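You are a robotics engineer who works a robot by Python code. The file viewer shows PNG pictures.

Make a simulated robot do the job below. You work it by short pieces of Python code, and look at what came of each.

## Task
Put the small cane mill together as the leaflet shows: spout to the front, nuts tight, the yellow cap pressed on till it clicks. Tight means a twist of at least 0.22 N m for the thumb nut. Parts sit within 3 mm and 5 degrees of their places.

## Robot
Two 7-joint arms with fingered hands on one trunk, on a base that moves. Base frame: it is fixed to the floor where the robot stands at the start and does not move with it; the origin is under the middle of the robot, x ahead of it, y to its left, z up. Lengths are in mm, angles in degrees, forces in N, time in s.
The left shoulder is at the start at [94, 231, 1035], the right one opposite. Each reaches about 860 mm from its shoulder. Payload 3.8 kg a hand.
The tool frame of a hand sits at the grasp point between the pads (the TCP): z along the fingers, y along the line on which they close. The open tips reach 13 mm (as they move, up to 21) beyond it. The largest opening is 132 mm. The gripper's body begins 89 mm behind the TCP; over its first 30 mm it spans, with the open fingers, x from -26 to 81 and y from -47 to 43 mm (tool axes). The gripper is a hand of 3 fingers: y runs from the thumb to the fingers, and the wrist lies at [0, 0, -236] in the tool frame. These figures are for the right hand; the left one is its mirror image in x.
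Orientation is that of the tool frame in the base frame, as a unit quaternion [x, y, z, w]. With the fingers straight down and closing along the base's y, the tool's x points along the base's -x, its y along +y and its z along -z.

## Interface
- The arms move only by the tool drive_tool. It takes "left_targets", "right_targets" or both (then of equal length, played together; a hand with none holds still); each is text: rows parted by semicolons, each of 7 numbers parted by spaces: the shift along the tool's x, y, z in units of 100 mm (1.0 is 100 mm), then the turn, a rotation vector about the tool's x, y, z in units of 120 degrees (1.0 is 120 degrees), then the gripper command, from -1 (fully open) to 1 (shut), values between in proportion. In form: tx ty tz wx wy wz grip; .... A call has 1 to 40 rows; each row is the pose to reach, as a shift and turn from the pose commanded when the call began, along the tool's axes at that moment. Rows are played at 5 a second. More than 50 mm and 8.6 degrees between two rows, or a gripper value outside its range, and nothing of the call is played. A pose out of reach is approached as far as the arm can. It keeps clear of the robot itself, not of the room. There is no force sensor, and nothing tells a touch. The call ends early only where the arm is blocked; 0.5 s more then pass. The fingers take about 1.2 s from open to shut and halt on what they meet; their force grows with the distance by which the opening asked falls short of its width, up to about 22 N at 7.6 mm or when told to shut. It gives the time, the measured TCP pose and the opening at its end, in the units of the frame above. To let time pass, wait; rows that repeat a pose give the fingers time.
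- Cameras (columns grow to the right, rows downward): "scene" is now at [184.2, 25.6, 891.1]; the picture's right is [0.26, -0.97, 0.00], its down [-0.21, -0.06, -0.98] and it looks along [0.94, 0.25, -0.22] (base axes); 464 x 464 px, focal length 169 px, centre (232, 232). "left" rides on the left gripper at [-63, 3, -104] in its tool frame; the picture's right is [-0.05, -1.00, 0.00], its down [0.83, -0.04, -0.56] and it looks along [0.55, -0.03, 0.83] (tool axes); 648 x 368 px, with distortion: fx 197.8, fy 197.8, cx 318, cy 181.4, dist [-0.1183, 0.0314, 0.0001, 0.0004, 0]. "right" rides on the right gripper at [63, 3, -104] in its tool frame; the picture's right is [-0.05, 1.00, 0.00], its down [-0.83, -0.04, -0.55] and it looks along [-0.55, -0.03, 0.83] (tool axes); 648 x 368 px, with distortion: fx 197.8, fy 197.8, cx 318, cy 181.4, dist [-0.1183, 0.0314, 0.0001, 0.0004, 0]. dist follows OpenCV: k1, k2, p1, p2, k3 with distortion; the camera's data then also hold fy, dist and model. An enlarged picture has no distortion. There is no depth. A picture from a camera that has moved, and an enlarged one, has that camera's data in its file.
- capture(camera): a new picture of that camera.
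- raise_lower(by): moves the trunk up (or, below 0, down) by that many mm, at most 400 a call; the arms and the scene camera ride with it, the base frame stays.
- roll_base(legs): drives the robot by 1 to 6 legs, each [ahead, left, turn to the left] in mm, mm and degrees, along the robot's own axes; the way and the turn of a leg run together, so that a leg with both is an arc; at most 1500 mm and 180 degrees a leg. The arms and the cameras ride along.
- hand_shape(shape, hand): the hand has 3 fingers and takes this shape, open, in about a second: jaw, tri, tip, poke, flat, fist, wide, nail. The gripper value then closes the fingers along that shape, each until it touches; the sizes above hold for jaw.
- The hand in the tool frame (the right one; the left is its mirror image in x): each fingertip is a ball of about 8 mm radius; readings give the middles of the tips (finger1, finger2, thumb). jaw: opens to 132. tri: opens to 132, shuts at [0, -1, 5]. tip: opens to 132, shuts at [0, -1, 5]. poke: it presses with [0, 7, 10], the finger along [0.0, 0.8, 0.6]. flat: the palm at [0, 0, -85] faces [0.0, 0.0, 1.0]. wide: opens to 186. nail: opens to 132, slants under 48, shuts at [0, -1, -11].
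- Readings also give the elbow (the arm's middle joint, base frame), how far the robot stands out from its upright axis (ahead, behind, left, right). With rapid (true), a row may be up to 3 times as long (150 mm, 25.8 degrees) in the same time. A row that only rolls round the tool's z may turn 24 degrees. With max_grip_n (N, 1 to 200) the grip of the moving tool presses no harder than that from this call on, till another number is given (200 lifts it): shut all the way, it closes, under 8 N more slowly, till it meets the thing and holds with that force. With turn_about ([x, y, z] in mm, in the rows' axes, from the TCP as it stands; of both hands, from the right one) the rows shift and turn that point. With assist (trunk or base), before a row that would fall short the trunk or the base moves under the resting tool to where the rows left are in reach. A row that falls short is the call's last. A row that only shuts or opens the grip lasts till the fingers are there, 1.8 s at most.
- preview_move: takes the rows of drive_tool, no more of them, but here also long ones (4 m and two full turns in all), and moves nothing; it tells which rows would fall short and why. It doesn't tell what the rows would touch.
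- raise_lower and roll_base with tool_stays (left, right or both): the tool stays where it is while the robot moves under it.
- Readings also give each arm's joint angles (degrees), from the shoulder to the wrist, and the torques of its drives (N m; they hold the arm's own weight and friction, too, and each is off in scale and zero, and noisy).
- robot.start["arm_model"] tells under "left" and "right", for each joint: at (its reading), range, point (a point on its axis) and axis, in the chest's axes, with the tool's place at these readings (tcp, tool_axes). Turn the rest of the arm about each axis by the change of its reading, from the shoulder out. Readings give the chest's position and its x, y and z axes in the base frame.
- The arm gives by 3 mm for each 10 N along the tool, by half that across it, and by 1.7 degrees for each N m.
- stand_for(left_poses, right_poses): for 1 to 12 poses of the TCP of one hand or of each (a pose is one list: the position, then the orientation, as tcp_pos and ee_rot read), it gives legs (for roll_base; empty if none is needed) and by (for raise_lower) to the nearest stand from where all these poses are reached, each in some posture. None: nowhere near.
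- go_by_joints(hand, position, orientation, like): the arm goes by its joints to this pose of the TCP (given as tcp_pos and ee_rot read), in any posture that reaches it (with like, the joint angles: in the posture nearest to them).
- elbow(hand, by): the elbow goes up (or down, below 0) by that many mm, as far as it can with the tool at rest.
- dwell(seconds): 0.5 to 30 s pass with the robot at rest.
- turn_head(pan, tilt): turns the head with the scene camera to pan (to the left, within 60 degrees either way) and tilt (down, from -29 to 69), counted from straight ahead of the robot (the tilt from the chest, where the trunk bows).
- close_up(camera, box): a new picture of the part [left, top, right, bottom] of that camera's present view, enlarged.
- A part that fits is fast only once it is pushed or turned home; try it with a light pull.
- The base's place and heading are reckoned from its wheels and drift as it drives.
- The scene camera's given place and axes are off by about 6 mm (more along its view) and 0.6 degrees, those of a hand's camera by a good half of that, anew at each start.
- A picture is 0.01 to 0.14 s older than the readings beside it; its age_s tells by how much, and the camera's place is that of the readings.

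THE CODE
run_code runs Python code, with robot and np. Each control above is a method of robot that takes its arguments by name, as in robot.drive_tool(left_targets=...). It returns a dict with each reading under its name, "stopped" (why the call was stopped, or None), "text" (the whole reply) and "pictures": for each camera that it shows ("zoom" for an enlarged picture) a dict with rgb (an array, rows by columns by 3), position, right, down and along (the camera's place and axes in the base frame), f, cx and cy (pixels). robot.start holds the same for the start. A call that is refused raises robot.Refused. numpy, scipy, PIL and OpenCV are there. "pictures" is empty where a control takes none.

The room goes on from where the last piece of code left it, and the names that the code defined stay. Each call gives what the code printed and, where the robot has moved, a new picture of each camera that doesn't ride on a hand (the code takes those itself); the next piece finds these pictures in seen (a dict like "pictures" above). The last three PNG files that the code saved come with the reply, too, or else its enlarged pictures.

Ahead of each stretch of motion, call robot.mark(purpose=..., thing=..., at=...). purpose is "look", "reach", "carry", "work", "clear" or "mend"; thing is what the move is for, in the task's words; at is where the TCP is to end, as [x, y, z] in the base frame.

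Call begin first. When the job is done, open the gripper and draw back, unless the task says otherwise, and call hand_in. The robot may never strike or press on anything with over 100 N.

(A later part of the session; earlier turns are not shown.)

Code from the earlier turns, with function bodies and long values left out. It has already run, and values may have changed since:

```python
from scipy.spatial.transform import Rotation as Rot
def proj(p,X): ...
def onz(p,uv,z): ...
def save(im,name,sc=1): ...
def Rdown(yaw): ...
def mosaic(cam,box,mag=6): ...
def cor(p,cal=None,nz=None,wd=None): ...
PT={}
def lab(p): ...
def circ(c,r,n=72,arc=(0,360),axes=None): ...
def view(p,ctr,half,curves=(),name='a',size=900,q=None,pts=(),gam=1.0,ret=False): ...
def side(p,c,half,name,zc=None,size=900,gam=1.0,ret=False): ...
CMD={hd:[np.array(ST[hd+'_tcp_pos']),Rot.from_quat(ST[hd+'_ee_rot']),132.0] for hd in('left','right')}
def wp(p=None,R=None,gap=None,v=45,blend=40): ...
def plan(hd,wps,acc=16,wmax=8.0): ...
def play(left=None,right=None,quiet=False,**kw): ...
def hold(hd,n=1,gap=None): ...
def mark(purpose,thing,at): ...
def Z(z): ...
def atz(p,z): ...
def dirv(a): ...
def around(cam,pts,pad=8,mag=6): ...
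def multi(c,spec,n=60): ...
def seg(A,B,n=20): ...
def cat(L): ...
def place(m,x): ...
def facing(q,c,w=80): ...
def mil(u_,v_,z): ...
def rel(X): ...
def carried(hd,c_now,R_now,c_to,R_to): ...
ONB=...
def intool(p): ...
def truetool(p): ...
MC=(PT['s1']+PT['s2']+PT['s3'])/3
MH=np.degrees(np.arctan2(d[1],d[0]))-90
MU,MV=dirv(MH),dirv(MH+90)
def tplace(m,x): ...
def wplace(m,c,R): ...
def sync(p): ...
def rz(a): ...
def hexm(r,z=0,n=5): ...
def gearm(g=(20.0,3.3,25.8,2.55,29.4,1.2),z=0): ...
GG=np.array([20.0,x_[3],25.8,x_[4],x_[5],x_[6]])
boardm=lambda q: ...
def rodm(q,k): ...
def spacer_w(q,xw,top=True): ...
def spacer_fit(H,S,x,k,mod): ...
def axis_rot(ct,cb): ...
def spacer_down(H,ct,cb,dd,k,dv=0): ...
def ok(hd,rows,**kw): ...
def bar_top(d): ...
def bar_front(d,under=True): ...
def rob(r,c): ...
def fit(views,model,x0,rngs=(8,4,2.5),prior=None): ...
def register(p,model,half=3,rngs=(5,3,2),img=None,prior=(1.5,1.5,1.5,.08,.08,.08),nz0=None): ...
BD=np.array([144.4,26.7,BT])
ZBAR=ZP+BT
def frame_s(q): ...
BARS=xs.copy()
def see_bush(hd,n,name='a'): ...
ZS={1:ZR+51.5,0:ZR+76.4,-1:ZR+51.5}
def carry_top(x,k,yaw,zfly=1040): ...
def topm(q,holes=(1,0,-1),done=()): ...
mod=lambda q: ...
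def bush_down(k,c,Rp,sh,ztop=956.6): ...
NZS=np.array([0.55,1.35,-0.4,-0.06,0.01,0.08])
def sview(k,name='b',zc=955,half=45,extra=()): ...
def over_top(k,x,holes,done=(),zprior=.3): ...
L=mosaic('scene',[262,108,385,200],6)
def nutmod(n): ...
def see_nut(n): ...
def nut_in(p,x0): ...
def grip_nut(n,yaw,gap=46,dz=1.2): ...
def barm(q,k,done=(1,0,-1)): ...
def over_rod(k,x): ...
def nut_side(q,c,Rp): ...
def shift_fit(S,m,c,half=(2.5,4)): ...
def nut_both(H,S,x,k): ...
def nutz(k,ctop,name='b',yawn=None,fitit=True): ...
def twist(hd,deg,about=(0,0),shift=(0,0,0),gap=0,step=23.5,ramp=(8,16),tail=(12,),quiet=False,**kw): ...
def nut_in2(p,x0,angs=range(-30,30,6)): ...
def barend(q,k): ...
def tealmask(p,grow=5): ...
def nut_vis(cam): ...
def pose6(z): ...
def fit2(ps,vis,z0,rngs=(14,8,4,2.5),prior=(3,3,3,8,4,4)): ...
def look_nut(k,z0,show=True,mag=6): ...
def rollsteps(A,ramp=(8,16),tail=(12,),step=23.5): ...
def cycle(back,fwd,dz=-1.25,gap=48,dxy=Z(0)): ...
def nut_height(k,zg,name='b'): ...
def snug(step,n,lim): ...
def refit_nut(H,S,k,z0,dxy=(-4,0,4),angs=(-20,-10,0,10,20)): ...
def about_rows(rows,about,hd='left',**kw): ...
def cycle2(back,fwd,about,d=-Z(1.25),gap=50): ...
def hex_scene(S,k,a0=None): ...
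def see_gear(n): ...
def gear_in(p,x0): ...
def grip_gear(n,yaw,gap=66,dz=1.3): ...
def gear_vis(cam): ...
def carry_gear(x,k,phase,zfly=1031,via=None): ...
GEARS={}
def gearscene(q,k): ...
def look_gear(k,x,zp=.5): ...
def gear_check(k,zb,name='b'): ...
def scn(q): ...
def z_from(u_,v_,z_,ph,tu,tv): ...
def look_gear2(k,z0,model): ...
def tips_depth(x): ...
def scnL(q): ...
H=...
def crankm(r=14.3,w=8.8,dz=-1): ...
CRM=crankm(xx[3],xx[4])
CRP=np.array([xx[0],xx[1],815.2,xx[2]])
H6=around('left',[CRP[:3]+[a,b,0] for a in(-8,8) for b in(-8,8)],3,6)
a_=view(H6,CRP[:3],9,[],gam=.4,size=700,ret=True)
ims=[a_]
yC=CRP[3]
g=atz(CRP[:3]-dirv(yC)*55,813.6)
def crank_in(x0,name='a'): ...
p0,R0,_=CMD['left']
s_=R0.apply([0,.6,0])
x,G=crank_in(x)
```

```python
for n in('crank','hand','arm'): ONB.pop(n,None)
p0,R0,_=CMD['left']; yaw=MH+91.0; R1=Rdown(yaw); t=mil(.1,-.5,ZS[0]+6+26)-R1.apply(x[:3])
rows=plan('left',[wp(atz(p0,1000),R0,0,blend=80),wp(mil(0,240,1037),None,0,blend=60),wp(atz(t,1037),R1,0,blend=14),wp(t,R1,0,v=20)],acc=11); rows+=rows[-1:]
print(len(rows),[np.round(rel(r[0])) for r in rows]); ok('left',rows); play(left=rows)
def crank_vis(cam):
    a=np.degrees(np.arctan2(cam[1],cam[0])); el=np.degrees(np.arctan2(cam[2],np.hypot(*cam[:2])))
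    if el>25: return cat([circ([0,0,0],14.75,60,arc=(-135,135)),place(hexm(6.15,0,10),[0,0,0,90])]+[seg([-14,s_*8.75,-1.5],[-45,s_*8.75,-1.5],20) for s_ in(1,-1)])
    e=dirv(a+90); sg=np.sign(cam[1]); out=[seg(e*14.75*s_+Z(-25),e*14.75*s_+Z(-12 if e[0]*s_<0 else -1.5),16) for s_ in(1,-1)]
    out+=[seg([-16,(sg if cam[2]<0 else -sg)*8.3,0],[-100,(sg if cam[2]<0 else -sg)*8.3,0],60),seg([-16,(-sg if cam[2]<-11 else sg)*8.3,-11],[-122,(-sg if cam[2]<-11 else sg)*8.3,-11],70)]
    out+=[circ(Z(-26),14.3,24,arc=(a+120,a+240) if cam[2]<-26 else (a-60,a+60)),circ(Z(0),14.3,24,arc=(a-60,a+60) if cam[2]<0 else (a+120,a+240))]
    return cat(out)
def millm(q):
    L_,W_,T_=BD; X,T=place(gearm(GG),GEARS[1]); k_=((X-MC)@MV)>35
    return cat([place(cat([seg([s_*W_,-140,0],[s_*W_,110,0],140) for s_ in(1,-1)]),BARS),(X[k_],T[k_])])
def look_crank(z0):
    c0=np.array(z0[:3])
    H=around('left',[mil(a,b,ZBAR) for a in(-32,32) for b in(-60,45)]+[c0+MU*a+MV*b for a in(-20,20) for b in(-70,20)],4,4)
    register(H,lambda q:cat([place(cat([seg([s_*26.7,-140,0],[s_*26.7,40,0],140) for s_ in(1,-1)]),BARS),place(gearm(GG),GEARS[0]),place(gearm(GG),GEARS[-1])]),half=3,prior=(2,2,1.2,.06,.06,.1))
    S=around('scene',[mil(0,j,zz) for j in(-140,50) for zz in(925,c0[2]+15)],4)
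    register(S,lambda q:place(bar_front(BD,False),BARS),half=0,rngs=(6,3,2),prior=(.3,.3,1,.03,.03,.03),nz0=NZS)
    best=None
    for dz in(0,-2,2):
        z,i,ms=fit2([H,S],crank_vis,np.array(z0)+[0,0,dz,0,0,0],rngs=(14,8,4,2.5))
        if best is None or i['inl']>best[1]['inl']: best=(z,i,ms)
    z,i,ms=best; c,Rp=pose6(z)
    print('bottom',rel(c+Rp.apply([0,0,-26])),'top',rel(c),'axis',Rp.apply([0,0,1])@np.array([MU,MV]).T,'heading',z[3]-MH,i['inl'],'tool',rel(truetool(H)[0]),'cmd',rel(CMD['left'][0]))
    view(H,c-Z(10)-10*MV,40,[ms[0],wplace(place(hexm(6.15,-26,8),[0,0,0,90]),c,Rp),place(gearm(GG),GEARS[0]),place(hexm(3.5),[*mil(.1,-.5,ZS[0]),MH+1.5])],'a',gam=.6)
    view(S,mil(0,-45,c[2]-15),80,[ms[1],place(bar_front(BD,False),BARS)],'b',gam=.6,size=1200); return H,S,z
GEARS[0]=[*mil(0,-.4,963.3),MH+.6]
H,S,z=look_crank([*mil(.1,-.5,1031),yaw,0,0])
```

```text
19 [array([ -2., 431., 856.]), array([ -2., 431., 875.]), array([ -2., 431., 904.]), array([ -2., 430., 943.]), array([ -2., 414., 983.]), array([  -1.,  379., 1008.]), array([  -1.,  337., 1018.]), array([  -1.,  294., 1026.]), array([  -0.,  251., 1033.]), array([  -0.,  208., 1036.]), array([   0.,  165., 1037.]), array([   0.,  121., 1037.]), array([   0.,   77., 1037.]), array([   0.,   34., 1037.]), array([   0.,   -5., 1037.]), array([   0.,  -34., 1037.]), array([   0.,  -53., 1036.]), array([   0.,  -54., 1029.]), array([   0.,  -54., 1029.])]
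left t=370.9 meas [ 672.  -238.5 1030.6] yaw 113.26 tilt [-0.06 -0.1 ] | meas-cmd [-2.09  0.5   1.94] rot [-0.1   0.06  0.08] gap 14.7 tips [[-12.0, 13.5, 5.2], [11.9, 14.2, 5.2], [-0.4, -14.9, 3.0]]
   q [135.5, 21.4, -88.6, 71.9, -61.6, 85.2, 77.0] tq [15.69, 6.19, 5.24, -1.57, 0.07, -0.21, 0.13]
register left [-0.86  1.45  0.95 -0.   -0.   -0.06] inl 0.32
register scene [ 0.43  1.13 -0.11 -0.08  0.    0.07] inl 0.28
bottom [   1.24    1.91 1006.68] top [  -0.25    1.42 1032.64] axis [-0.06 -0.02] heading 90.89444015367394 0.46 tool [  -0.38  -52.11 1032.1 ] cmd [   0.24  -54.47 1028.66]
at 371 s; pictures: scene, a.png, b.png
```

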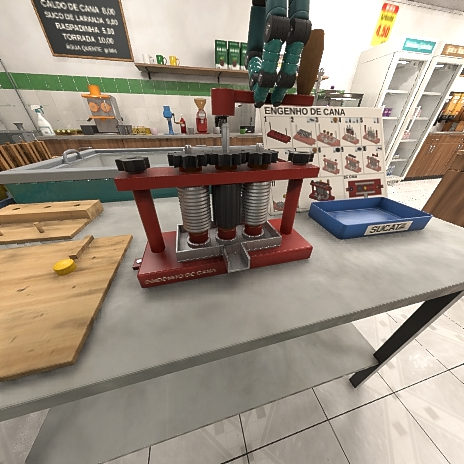

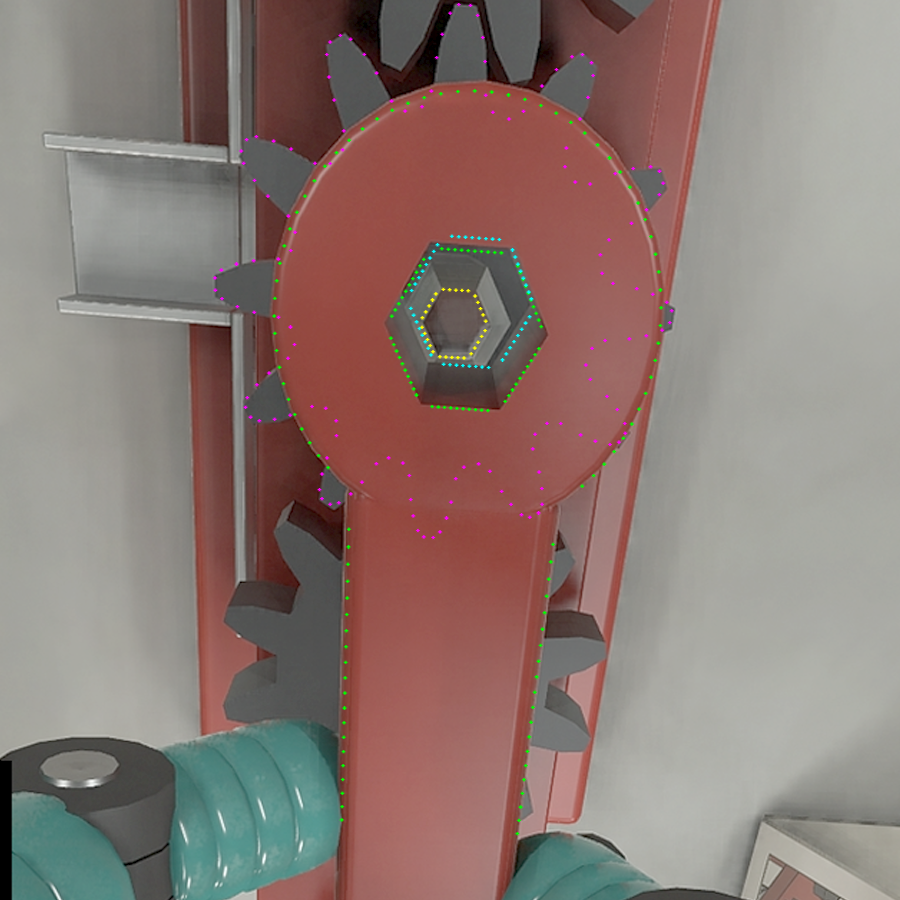

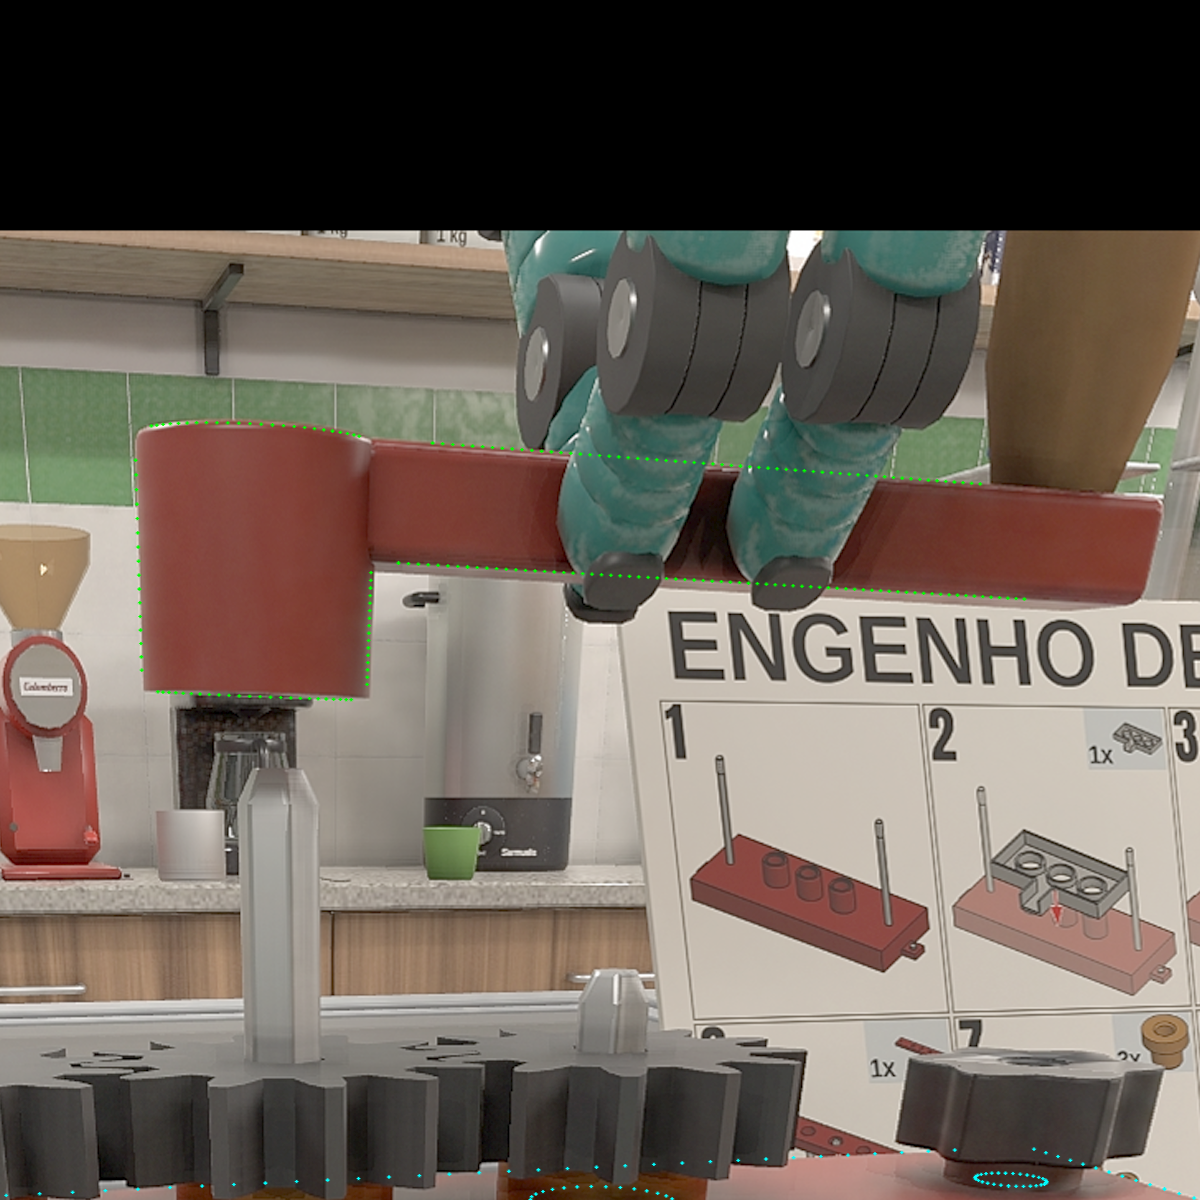

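```python
H['nz'][2]-=1.5
z,i,ms=fit2([H,S],crank_vis,z,rngs=(6,4,2.5)); c,Rp=pose6(z); b=c+Rp.apply([0,0,-26]); print(rel(b),rel(c),Rp.apply([0,0,1])@np.array([MU,MV]).T,i['inl'])
sync(H)
p1,R1=carried('left',b,Rp,mil(.15,-.5,ZS[0]+2),rz(MH+91))
play(left=plan('left',[wp(p1,R1,0,v=4)],wmax=2))
H,S,z=look_crank([*mil(.15,-.5,ZS[0]+28),MH+91,0,0])
```

```text
[   1.18    2.3  1006.69] [  -0.36    1.8  1032.64] [-0.06 -0.02] 0.52
sync left [-1.46  1.95  1.94] [-0.08  0.07 -0.04] -> [-0.08 -0.02 -0.02]
left t=372.2 meas [ 674.9 -240.4 1023. ] yaw 113.29 tilt [-2.91 -2.33] | meas-cmd [ 0.78 -1.45 -2.53] rot [ 0.05  0.21 -0.17] gap 15.0 tips [[-12.0, 13.5, 5.2], [11.9, 14.2, 5.2], [-0.4, -14.9, 3.0]]
   q [133.5, 20.6, -87.9, 69.1, -60.0, 86.0, 74.8] tq [16.59, 6.28, 5.36, -2.07, 0.2, 0.01, 0.06]
register left [-0.57 -0.83 -1.39 -0.01  0.01 -0.1 ] inl 0.41
register scene [ 0.44  1.1  -0.07 -0.08  0.    0.07] inl 0.29
bottom [  1.11  -0.09 998.92] top [   0.52   -0.19 1024.91] axis [-0.02 -0.  ] heading 90.45839282200431 0.54 tool [   0.29  -54.12 1023.08] cmd [   0.28  -54.44 1025.53]
at 372 s; pictures: scene, a.png, b.png
```

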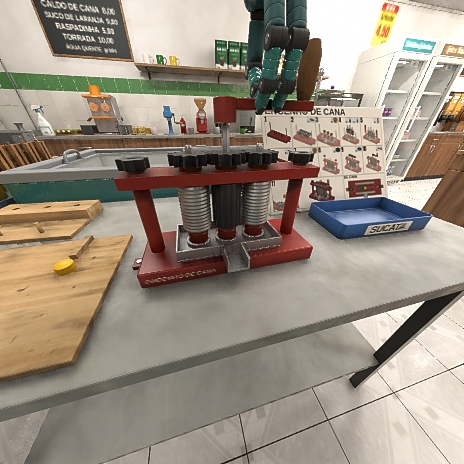

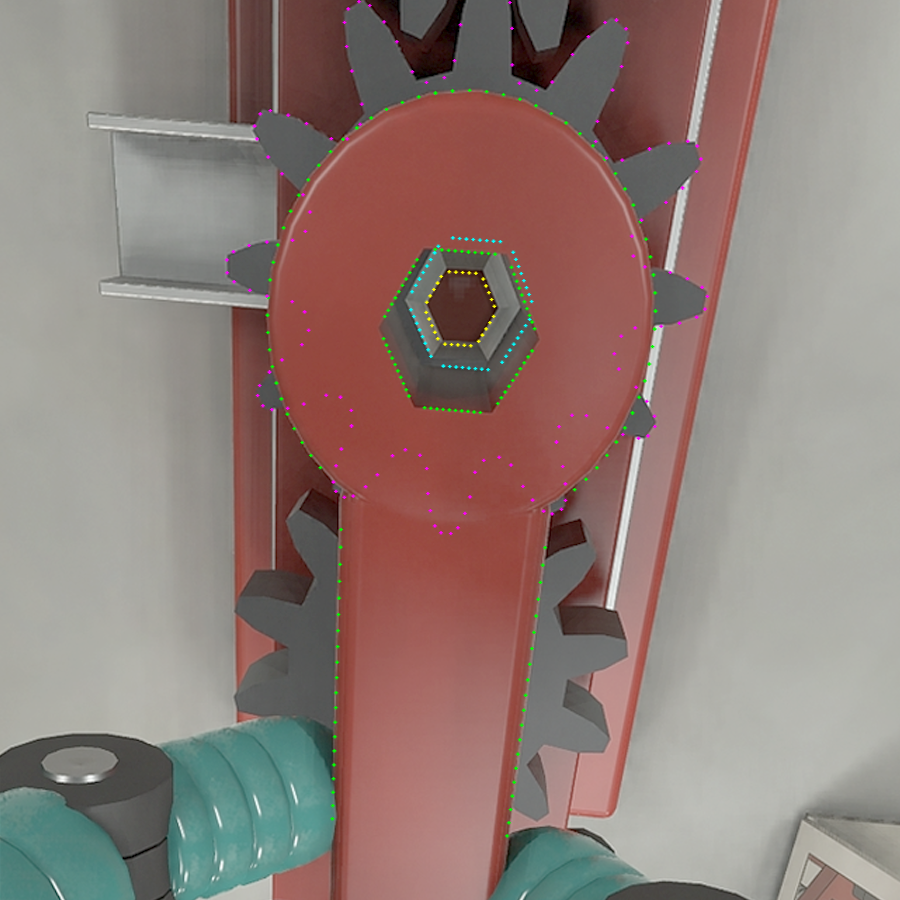

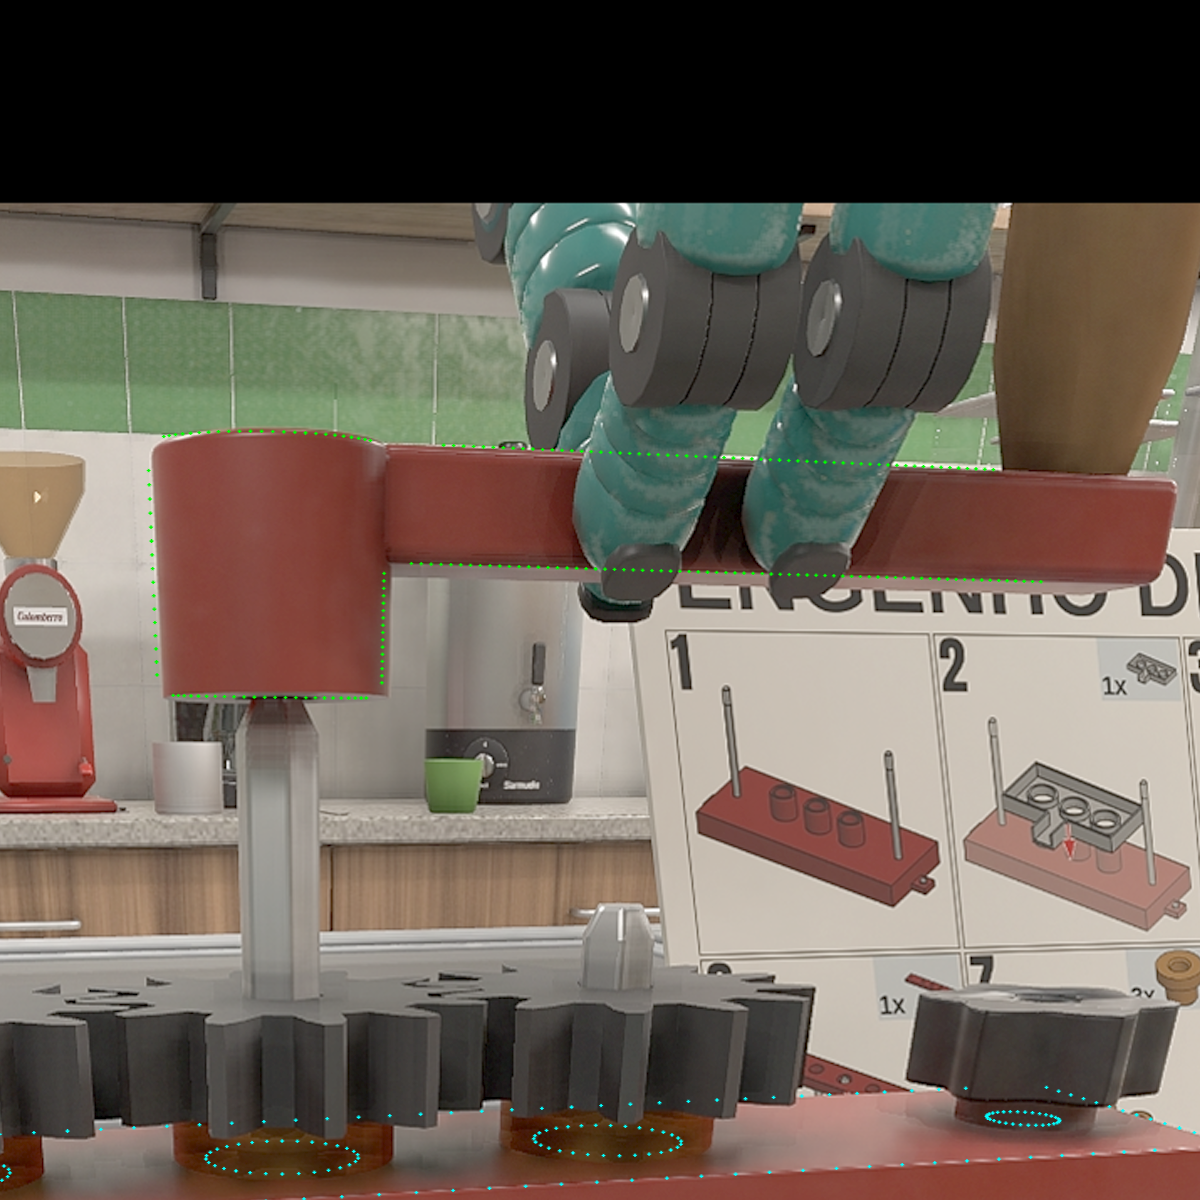

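```python
sync(H); c,Rp=pose6(z); b=c+Rp.apply([0,0,-26]); dR=Rot.from_rotvec(np.cross([0,0,1.],MU)*.7,degrees=True)*rz(.3)
p1,R1=carried('left',b,Rp,b-.55*MU-.3*MV-Z(1.5),dR*Rp)
play(left=plan('left',[wp(p1,R1,0,v=2,blend=.5),wp(p1-Z(16),R1,0,v=4.5)]))
H,S,z=look_crank([*mil(.15,-.5,c[2]-17.5),MH+90.8,0,0])
```

```text
sync left [-0.11  0.29 -2.45] [ 0.07  0.31 -0.29] -> [-0.    0.02 -0.01]
left t=373.6 meas [ 676.  -241.5 1007.4] yaw 113.70 tilt [-3.31 -2.35] | meas-cmd [ 1.86 -2.58  1.81] rot [ 0.33 -0.04 -0.06] gap 15.0 tips [[-12.0, 13.5, 5.2], [11.9, 14.2, 5.2], [-0.4, -14.9, 3.0]]
   q [132.1, 20.0, -88.7, 69.5, -60.7, 84.7, 75.5] tq [16.01, 6.57, 5.32, -1.37, 0.23, -0.14, 0.12]
register left [-1.05  0.88 -0.23 -0.01  0.04  0.02] inl 0.39
register scene [ 0.42  1.13 -0.08 -0.08  0.    0.07] inl 0.22
bottom [ -0.68  -0.52 981.69] top [   0.46   -1.   1007.66] axis [ 0.04 -0.02] heading 90.82687216046894 0.58 tool [   0.28  -54.84 1005.67] cmd [   0.31  -54.43 1005.59]
at 374 s; pictures: scene, a.png, b.png
```

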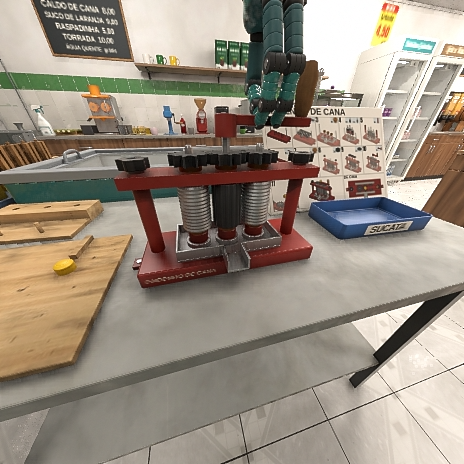

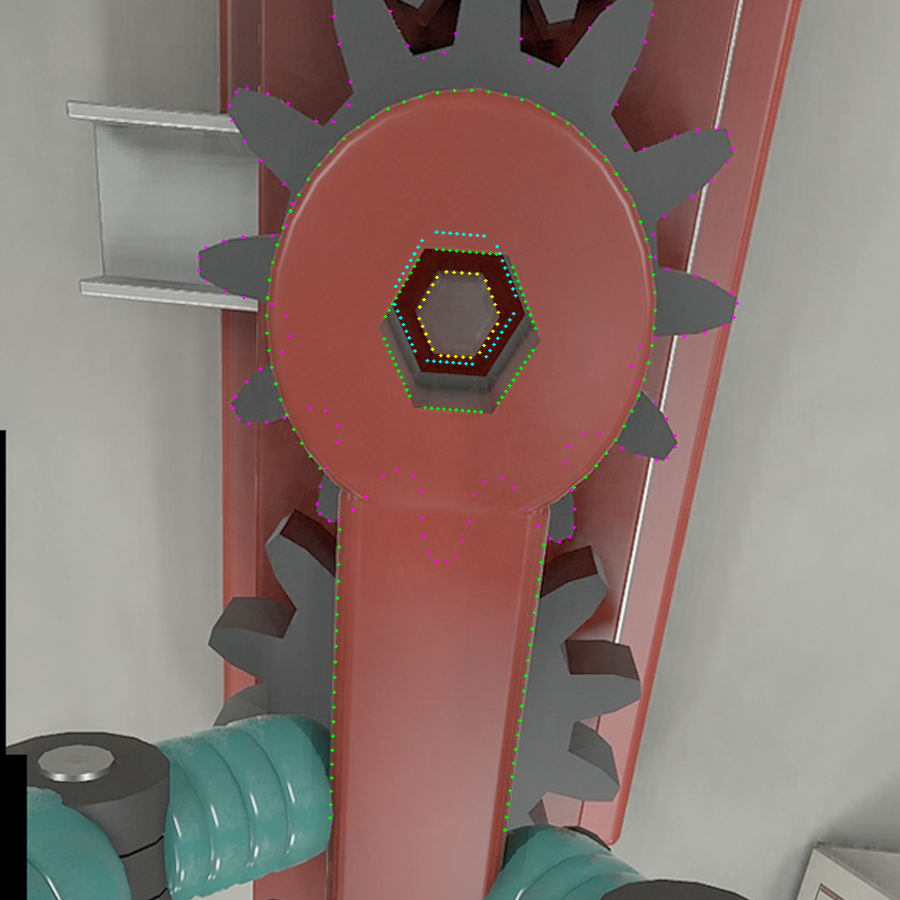

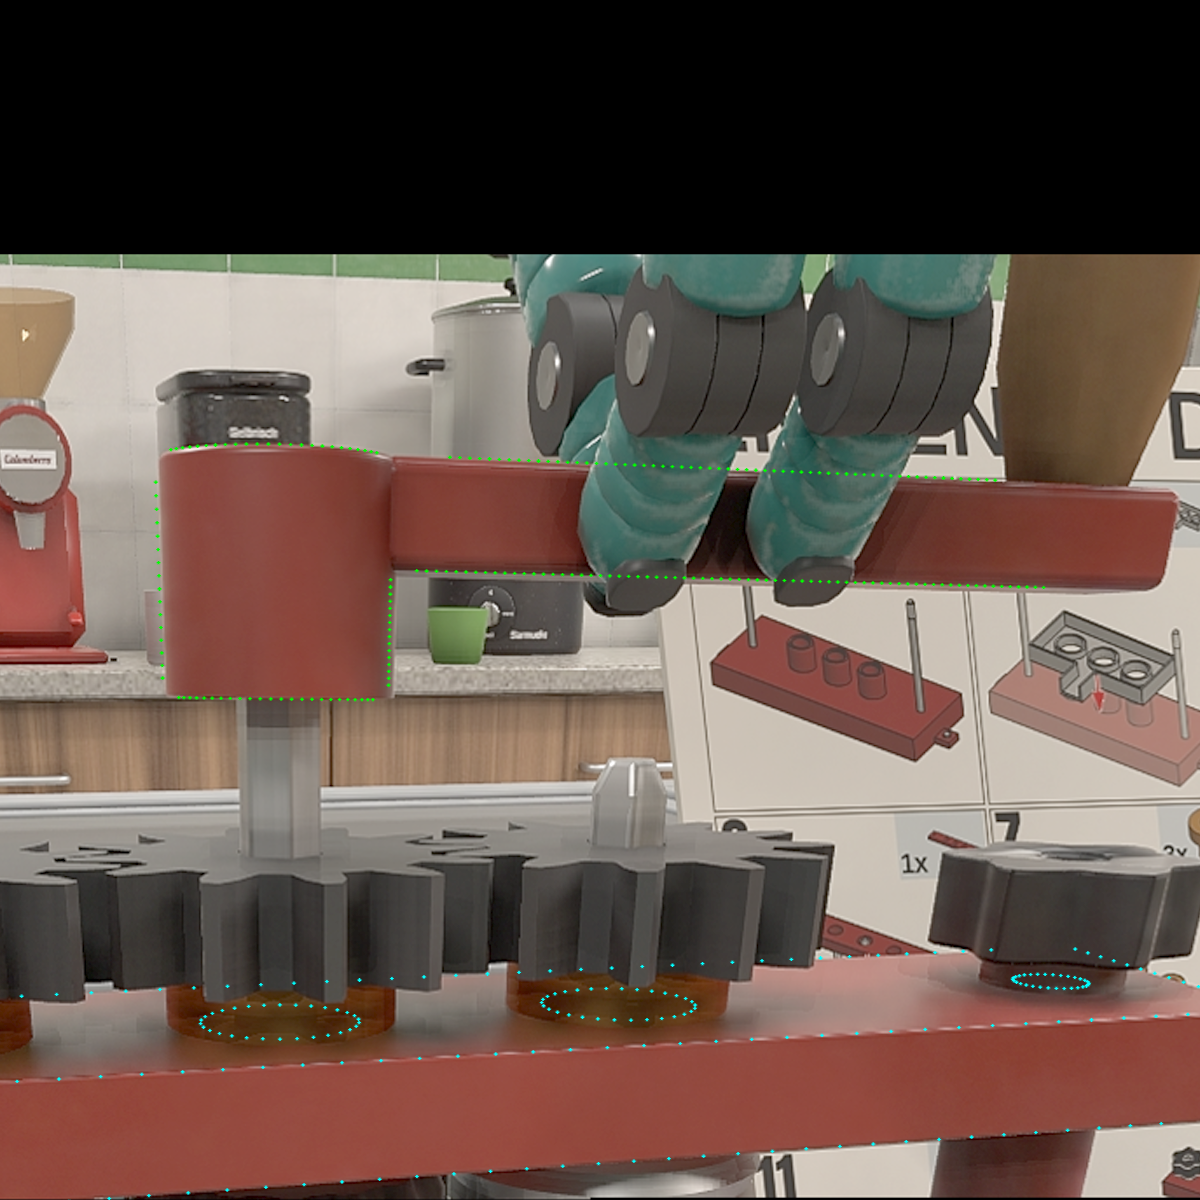

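```python
c,Rp=pose6(z); b=mil(0.1,-.6,992); dR=Rot.from_rotvec(np.cross([0,0,1.],MV)*.7,degrees=True); p0,R0,_=CMD['left']
p1=b+dR.apply(p0-b)-Z(4); R1=dR*R0
play(left=plan('left',[wp(p1,R1,0,v=4,blend=.5),wp(p1-Z(c[2]-4-989.3+.7),R1,0,v=4.5)]))
H,S,z=look_crank([*mil(.15,-.5,989.4),MH+90.8,0,0])
```

```text
left t=375.0 meas [ 675.7 -240.4  987.5] yaw 113.72 tilt [-3.27 -2.92] | meas-cmd [ 1.62 -1.63  0.32] rot [ 0.4   0.19 -0.04] gap 15.0 tips [[-12.0, 13.5, 5.2], [11.9, 14.2, 5.2], [-0.4, -14.9, 3.0]]
   q [132.0, 20.4, -90.9, 71.2, -60.0, 81.5, 75.5] tq [15.82, 5.67, 5.18, -1.56, 0.16, -0.19, 0.1]
register left [-1.5   1.05  0.01  0.    0.05 -0.14] inl 0.37
register scene [ 0.44  1.05 -0.14 -0.08  0.    0.07] inl 0.27
bottom [  1.51  -0.46 963.48] top [  0.06  -0.97 989.44] axis [-0.06 -0.02] heading 91.7008562446645 0.45 tool [  0.49 -54.66 987.78] cmd [  0.31 -54.26 987.18]
at 375 s; pictures: scene, a.png, b.png
```

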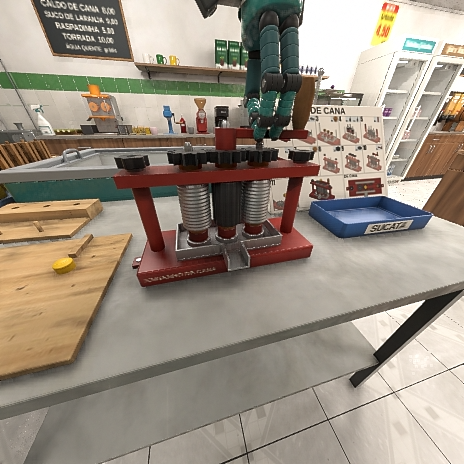

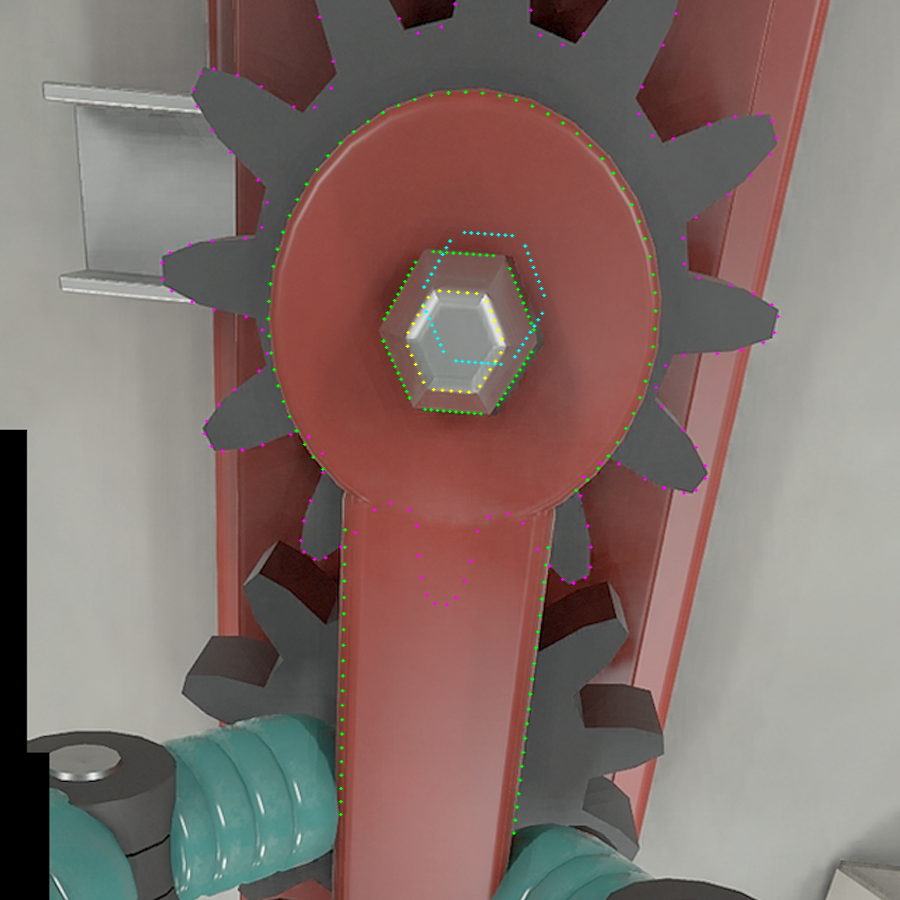

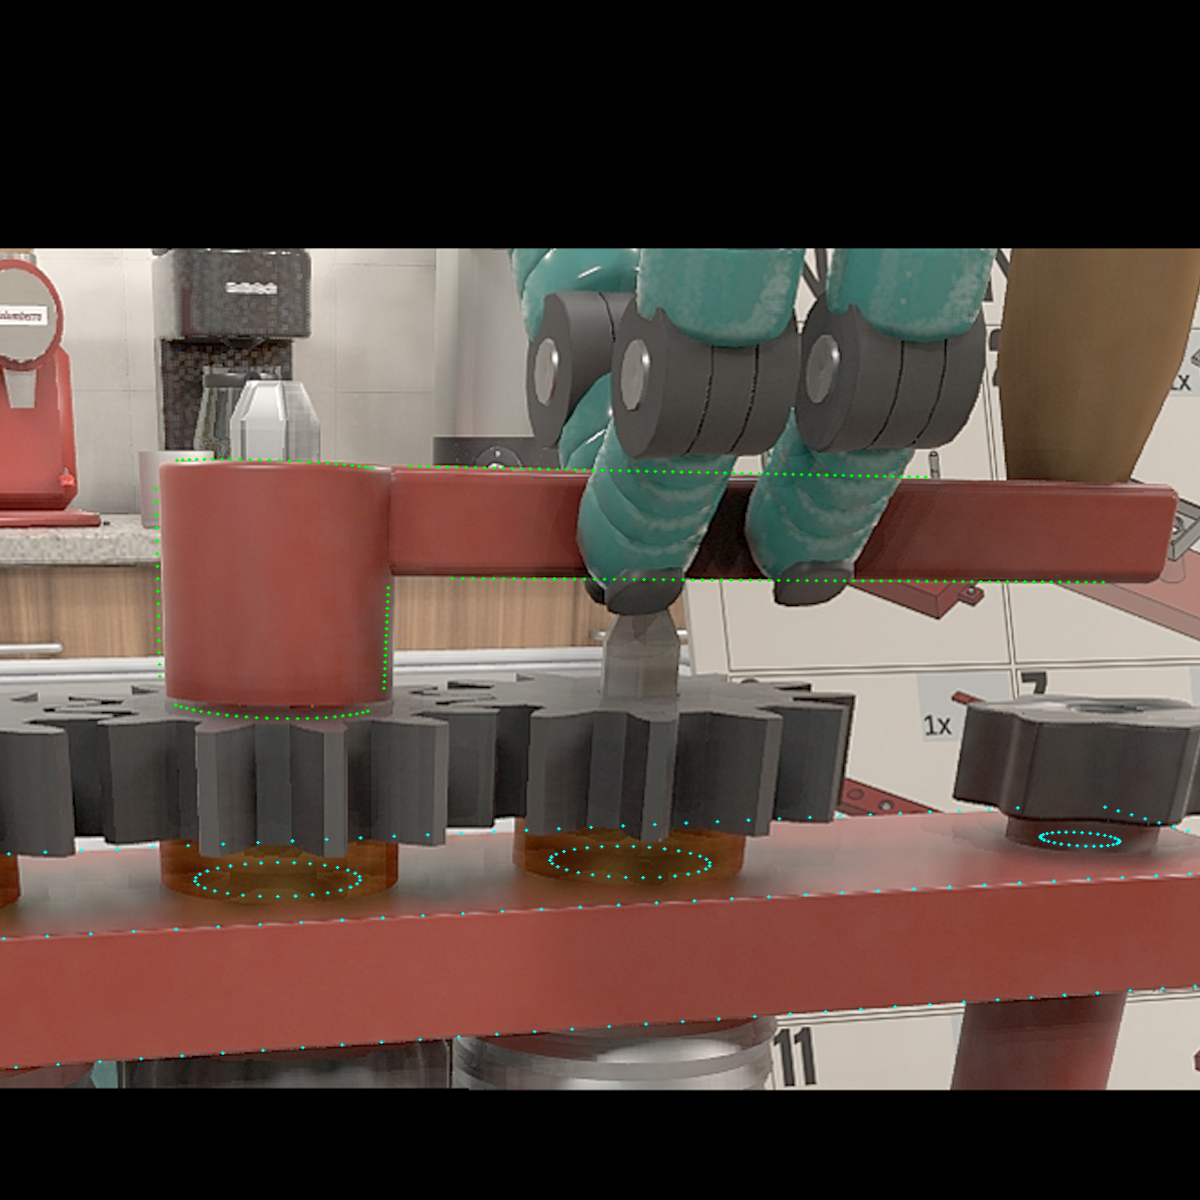

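```python
print(rel(cor(S)['position']))
view(S,mil(0,-.5,968),20,[multi(mil(0,-.5,963.3),[(14.75,0,facing(cor(S),mil(0,0,0),88))],12),place(gearm(GG),GEARS[0])],'a',gam=.55,size=1000)
```

```text
[-261.48   54.38  992.6 ]
at 375 s; pictures: a.png
```

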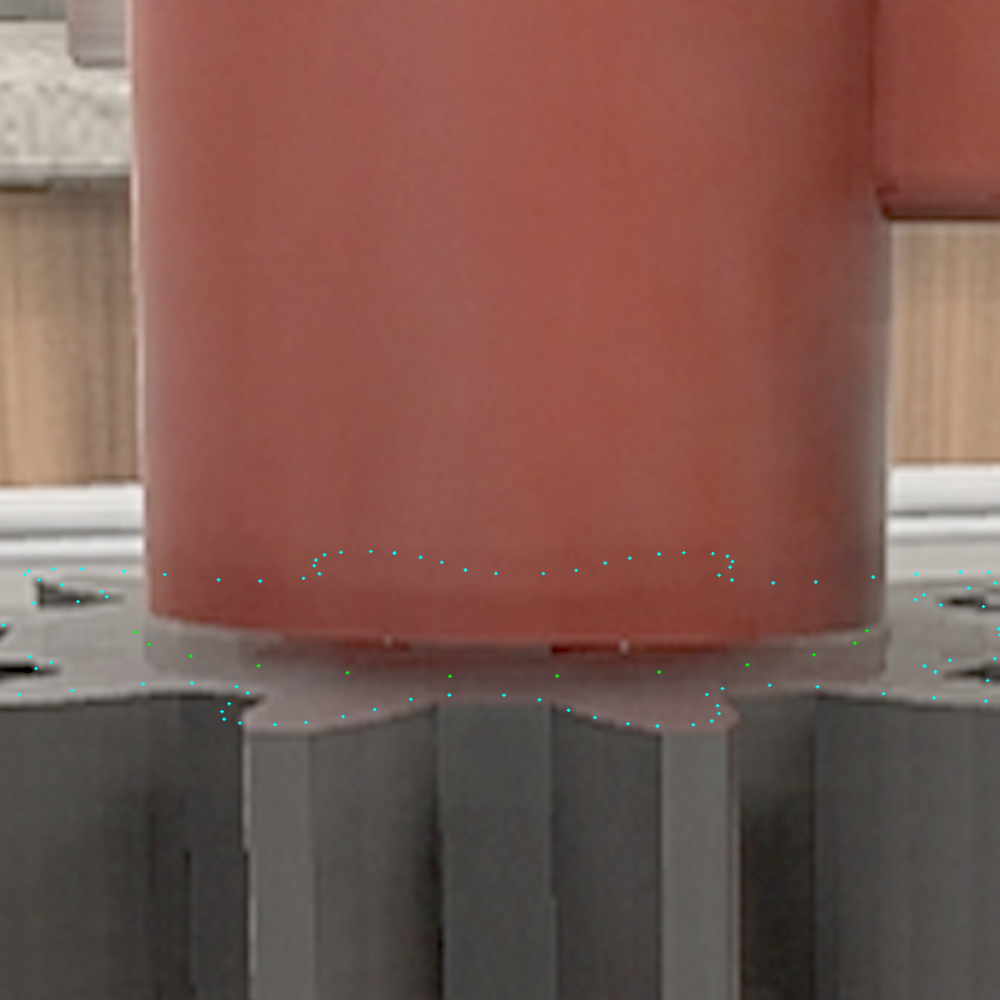

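```python
p0,R0,_=CMD['left']; play(left=[(p0-Z(1),R0,0),(p0-Z(2.0),R0,0)])
def hubview(name='a',half=32,zc=976):
    S=around('scene',[mil(0,j,zz) for j in(-45,45) for zz in(925,1025)],4)
    register(S,lambda q:place(bar_front(BD,False),BARS),half=0,rngs=(6,3,2),prior=(.3,.3,1,.03,.03,.03),nz0=NZS)
    side(S,mil(0,-.5,zc),half,name,gam=.6,size=1000); return S
S=hubview()
```

```text
left t=375.5 meas [ 674.9 -240.9  986.9] yaw 113.82 tilt [-3.18 -2.99] | meas-cmd [ 0.82 -2.13  1.72] rot [0.34 0.1  0.06] gap 15.0 tips [[-12.0, 13.5, 5.2], [11.9, 14.2, 5.2], [-0.4, -14.9, 3.0]]
   q [131.9, 20.4, -90.9, 71.2, -60.1, 81.4, 75.5] tq [14.48, 5.46, 4.78, -1.49, 0.11, -0.21, 0.11]
register scene [ 0.56  1.42 -0.33 -0.06  0.01  0.08] inl 0.14
at 376 s; pictures: scene, a.png
```

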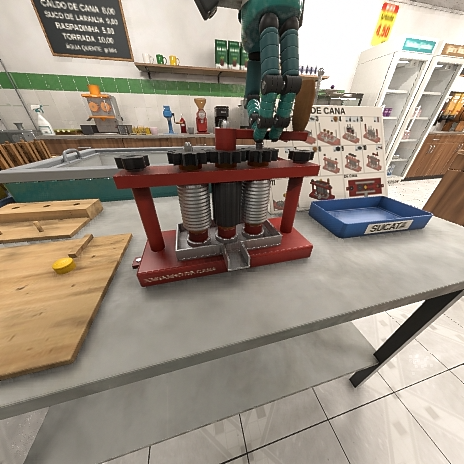

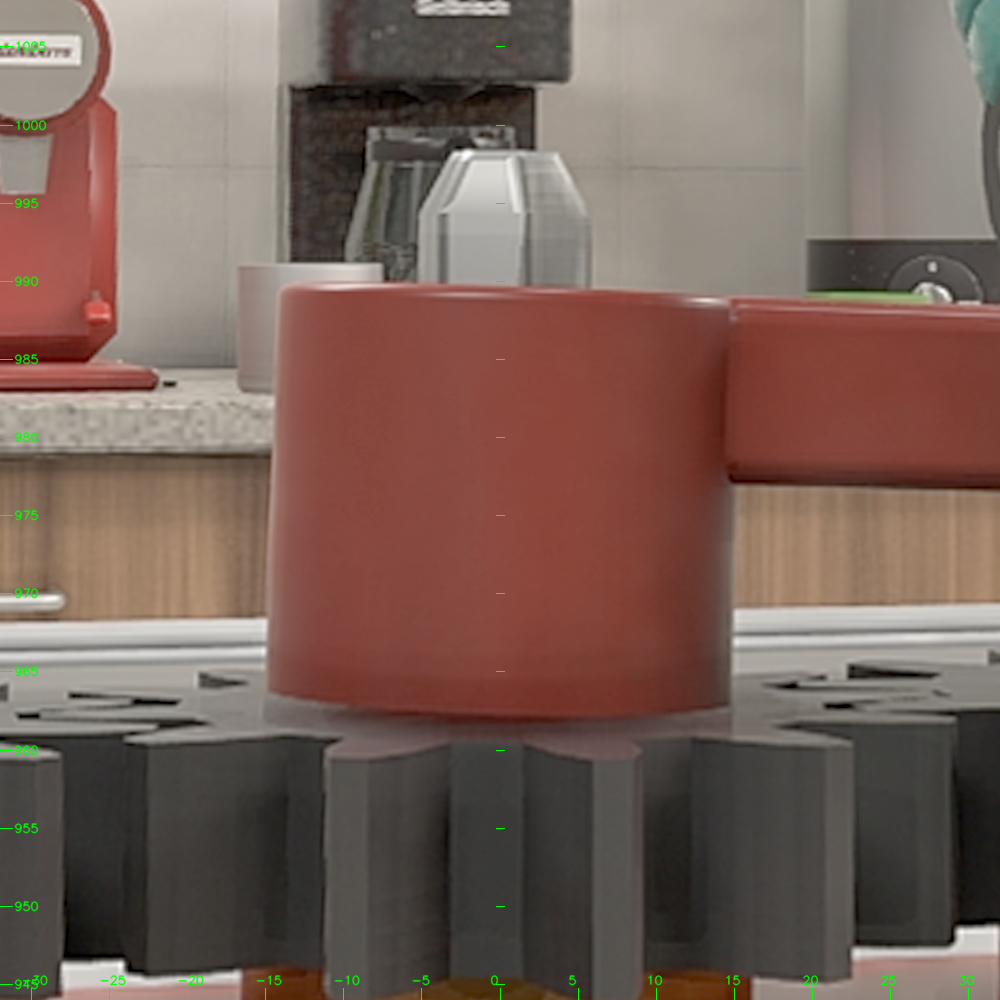

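```python
Sc=around('scene',[PT['cap']+[a,b,zz] for a in(-20,20) for b in(-20,20) for zz in(-25,10)],4); Sc['nz']=NZS
a_=side(Sc,PT['cap'],22,'a',zc=798,gam=.7,size=700,ret=True); ims=[a_]
for n in('M0s','M1s','M2s','M3s','M4s','Ms'):
    p=globals()[n]; w=proj(cor(p),PT['cap']); h_,w_=p['rgb'].shape[:2]
    if 20<w[0]<w_-20 and 20<w[1]<h_-20: print(n,rel(cor(p)['position'])); ims.append(side(p,PT['cap'],22,'a',zc=798,gam=.7,size=700,ret=True))
save(np.hstack(ims[:2]),'a')
if len(ims)>2: save(np.hstack(ims[2:4]),'b')
L2=view(L,onz(cor(L),np.array([270/2,1055/2]),900),20,[],ret=True) if False else None
Lf=mosaic('scene',[270,172,345,203],6); save(Lf['rgb'],'c',2.5)
```

```text
M0s [-363.91  381.52  898.54]
M1s [-350.31  375.85 1018.29]
M2s [-233.29  123.55  988.8 ]
at 376 s; pictures: a.png, b.png, c.png
```

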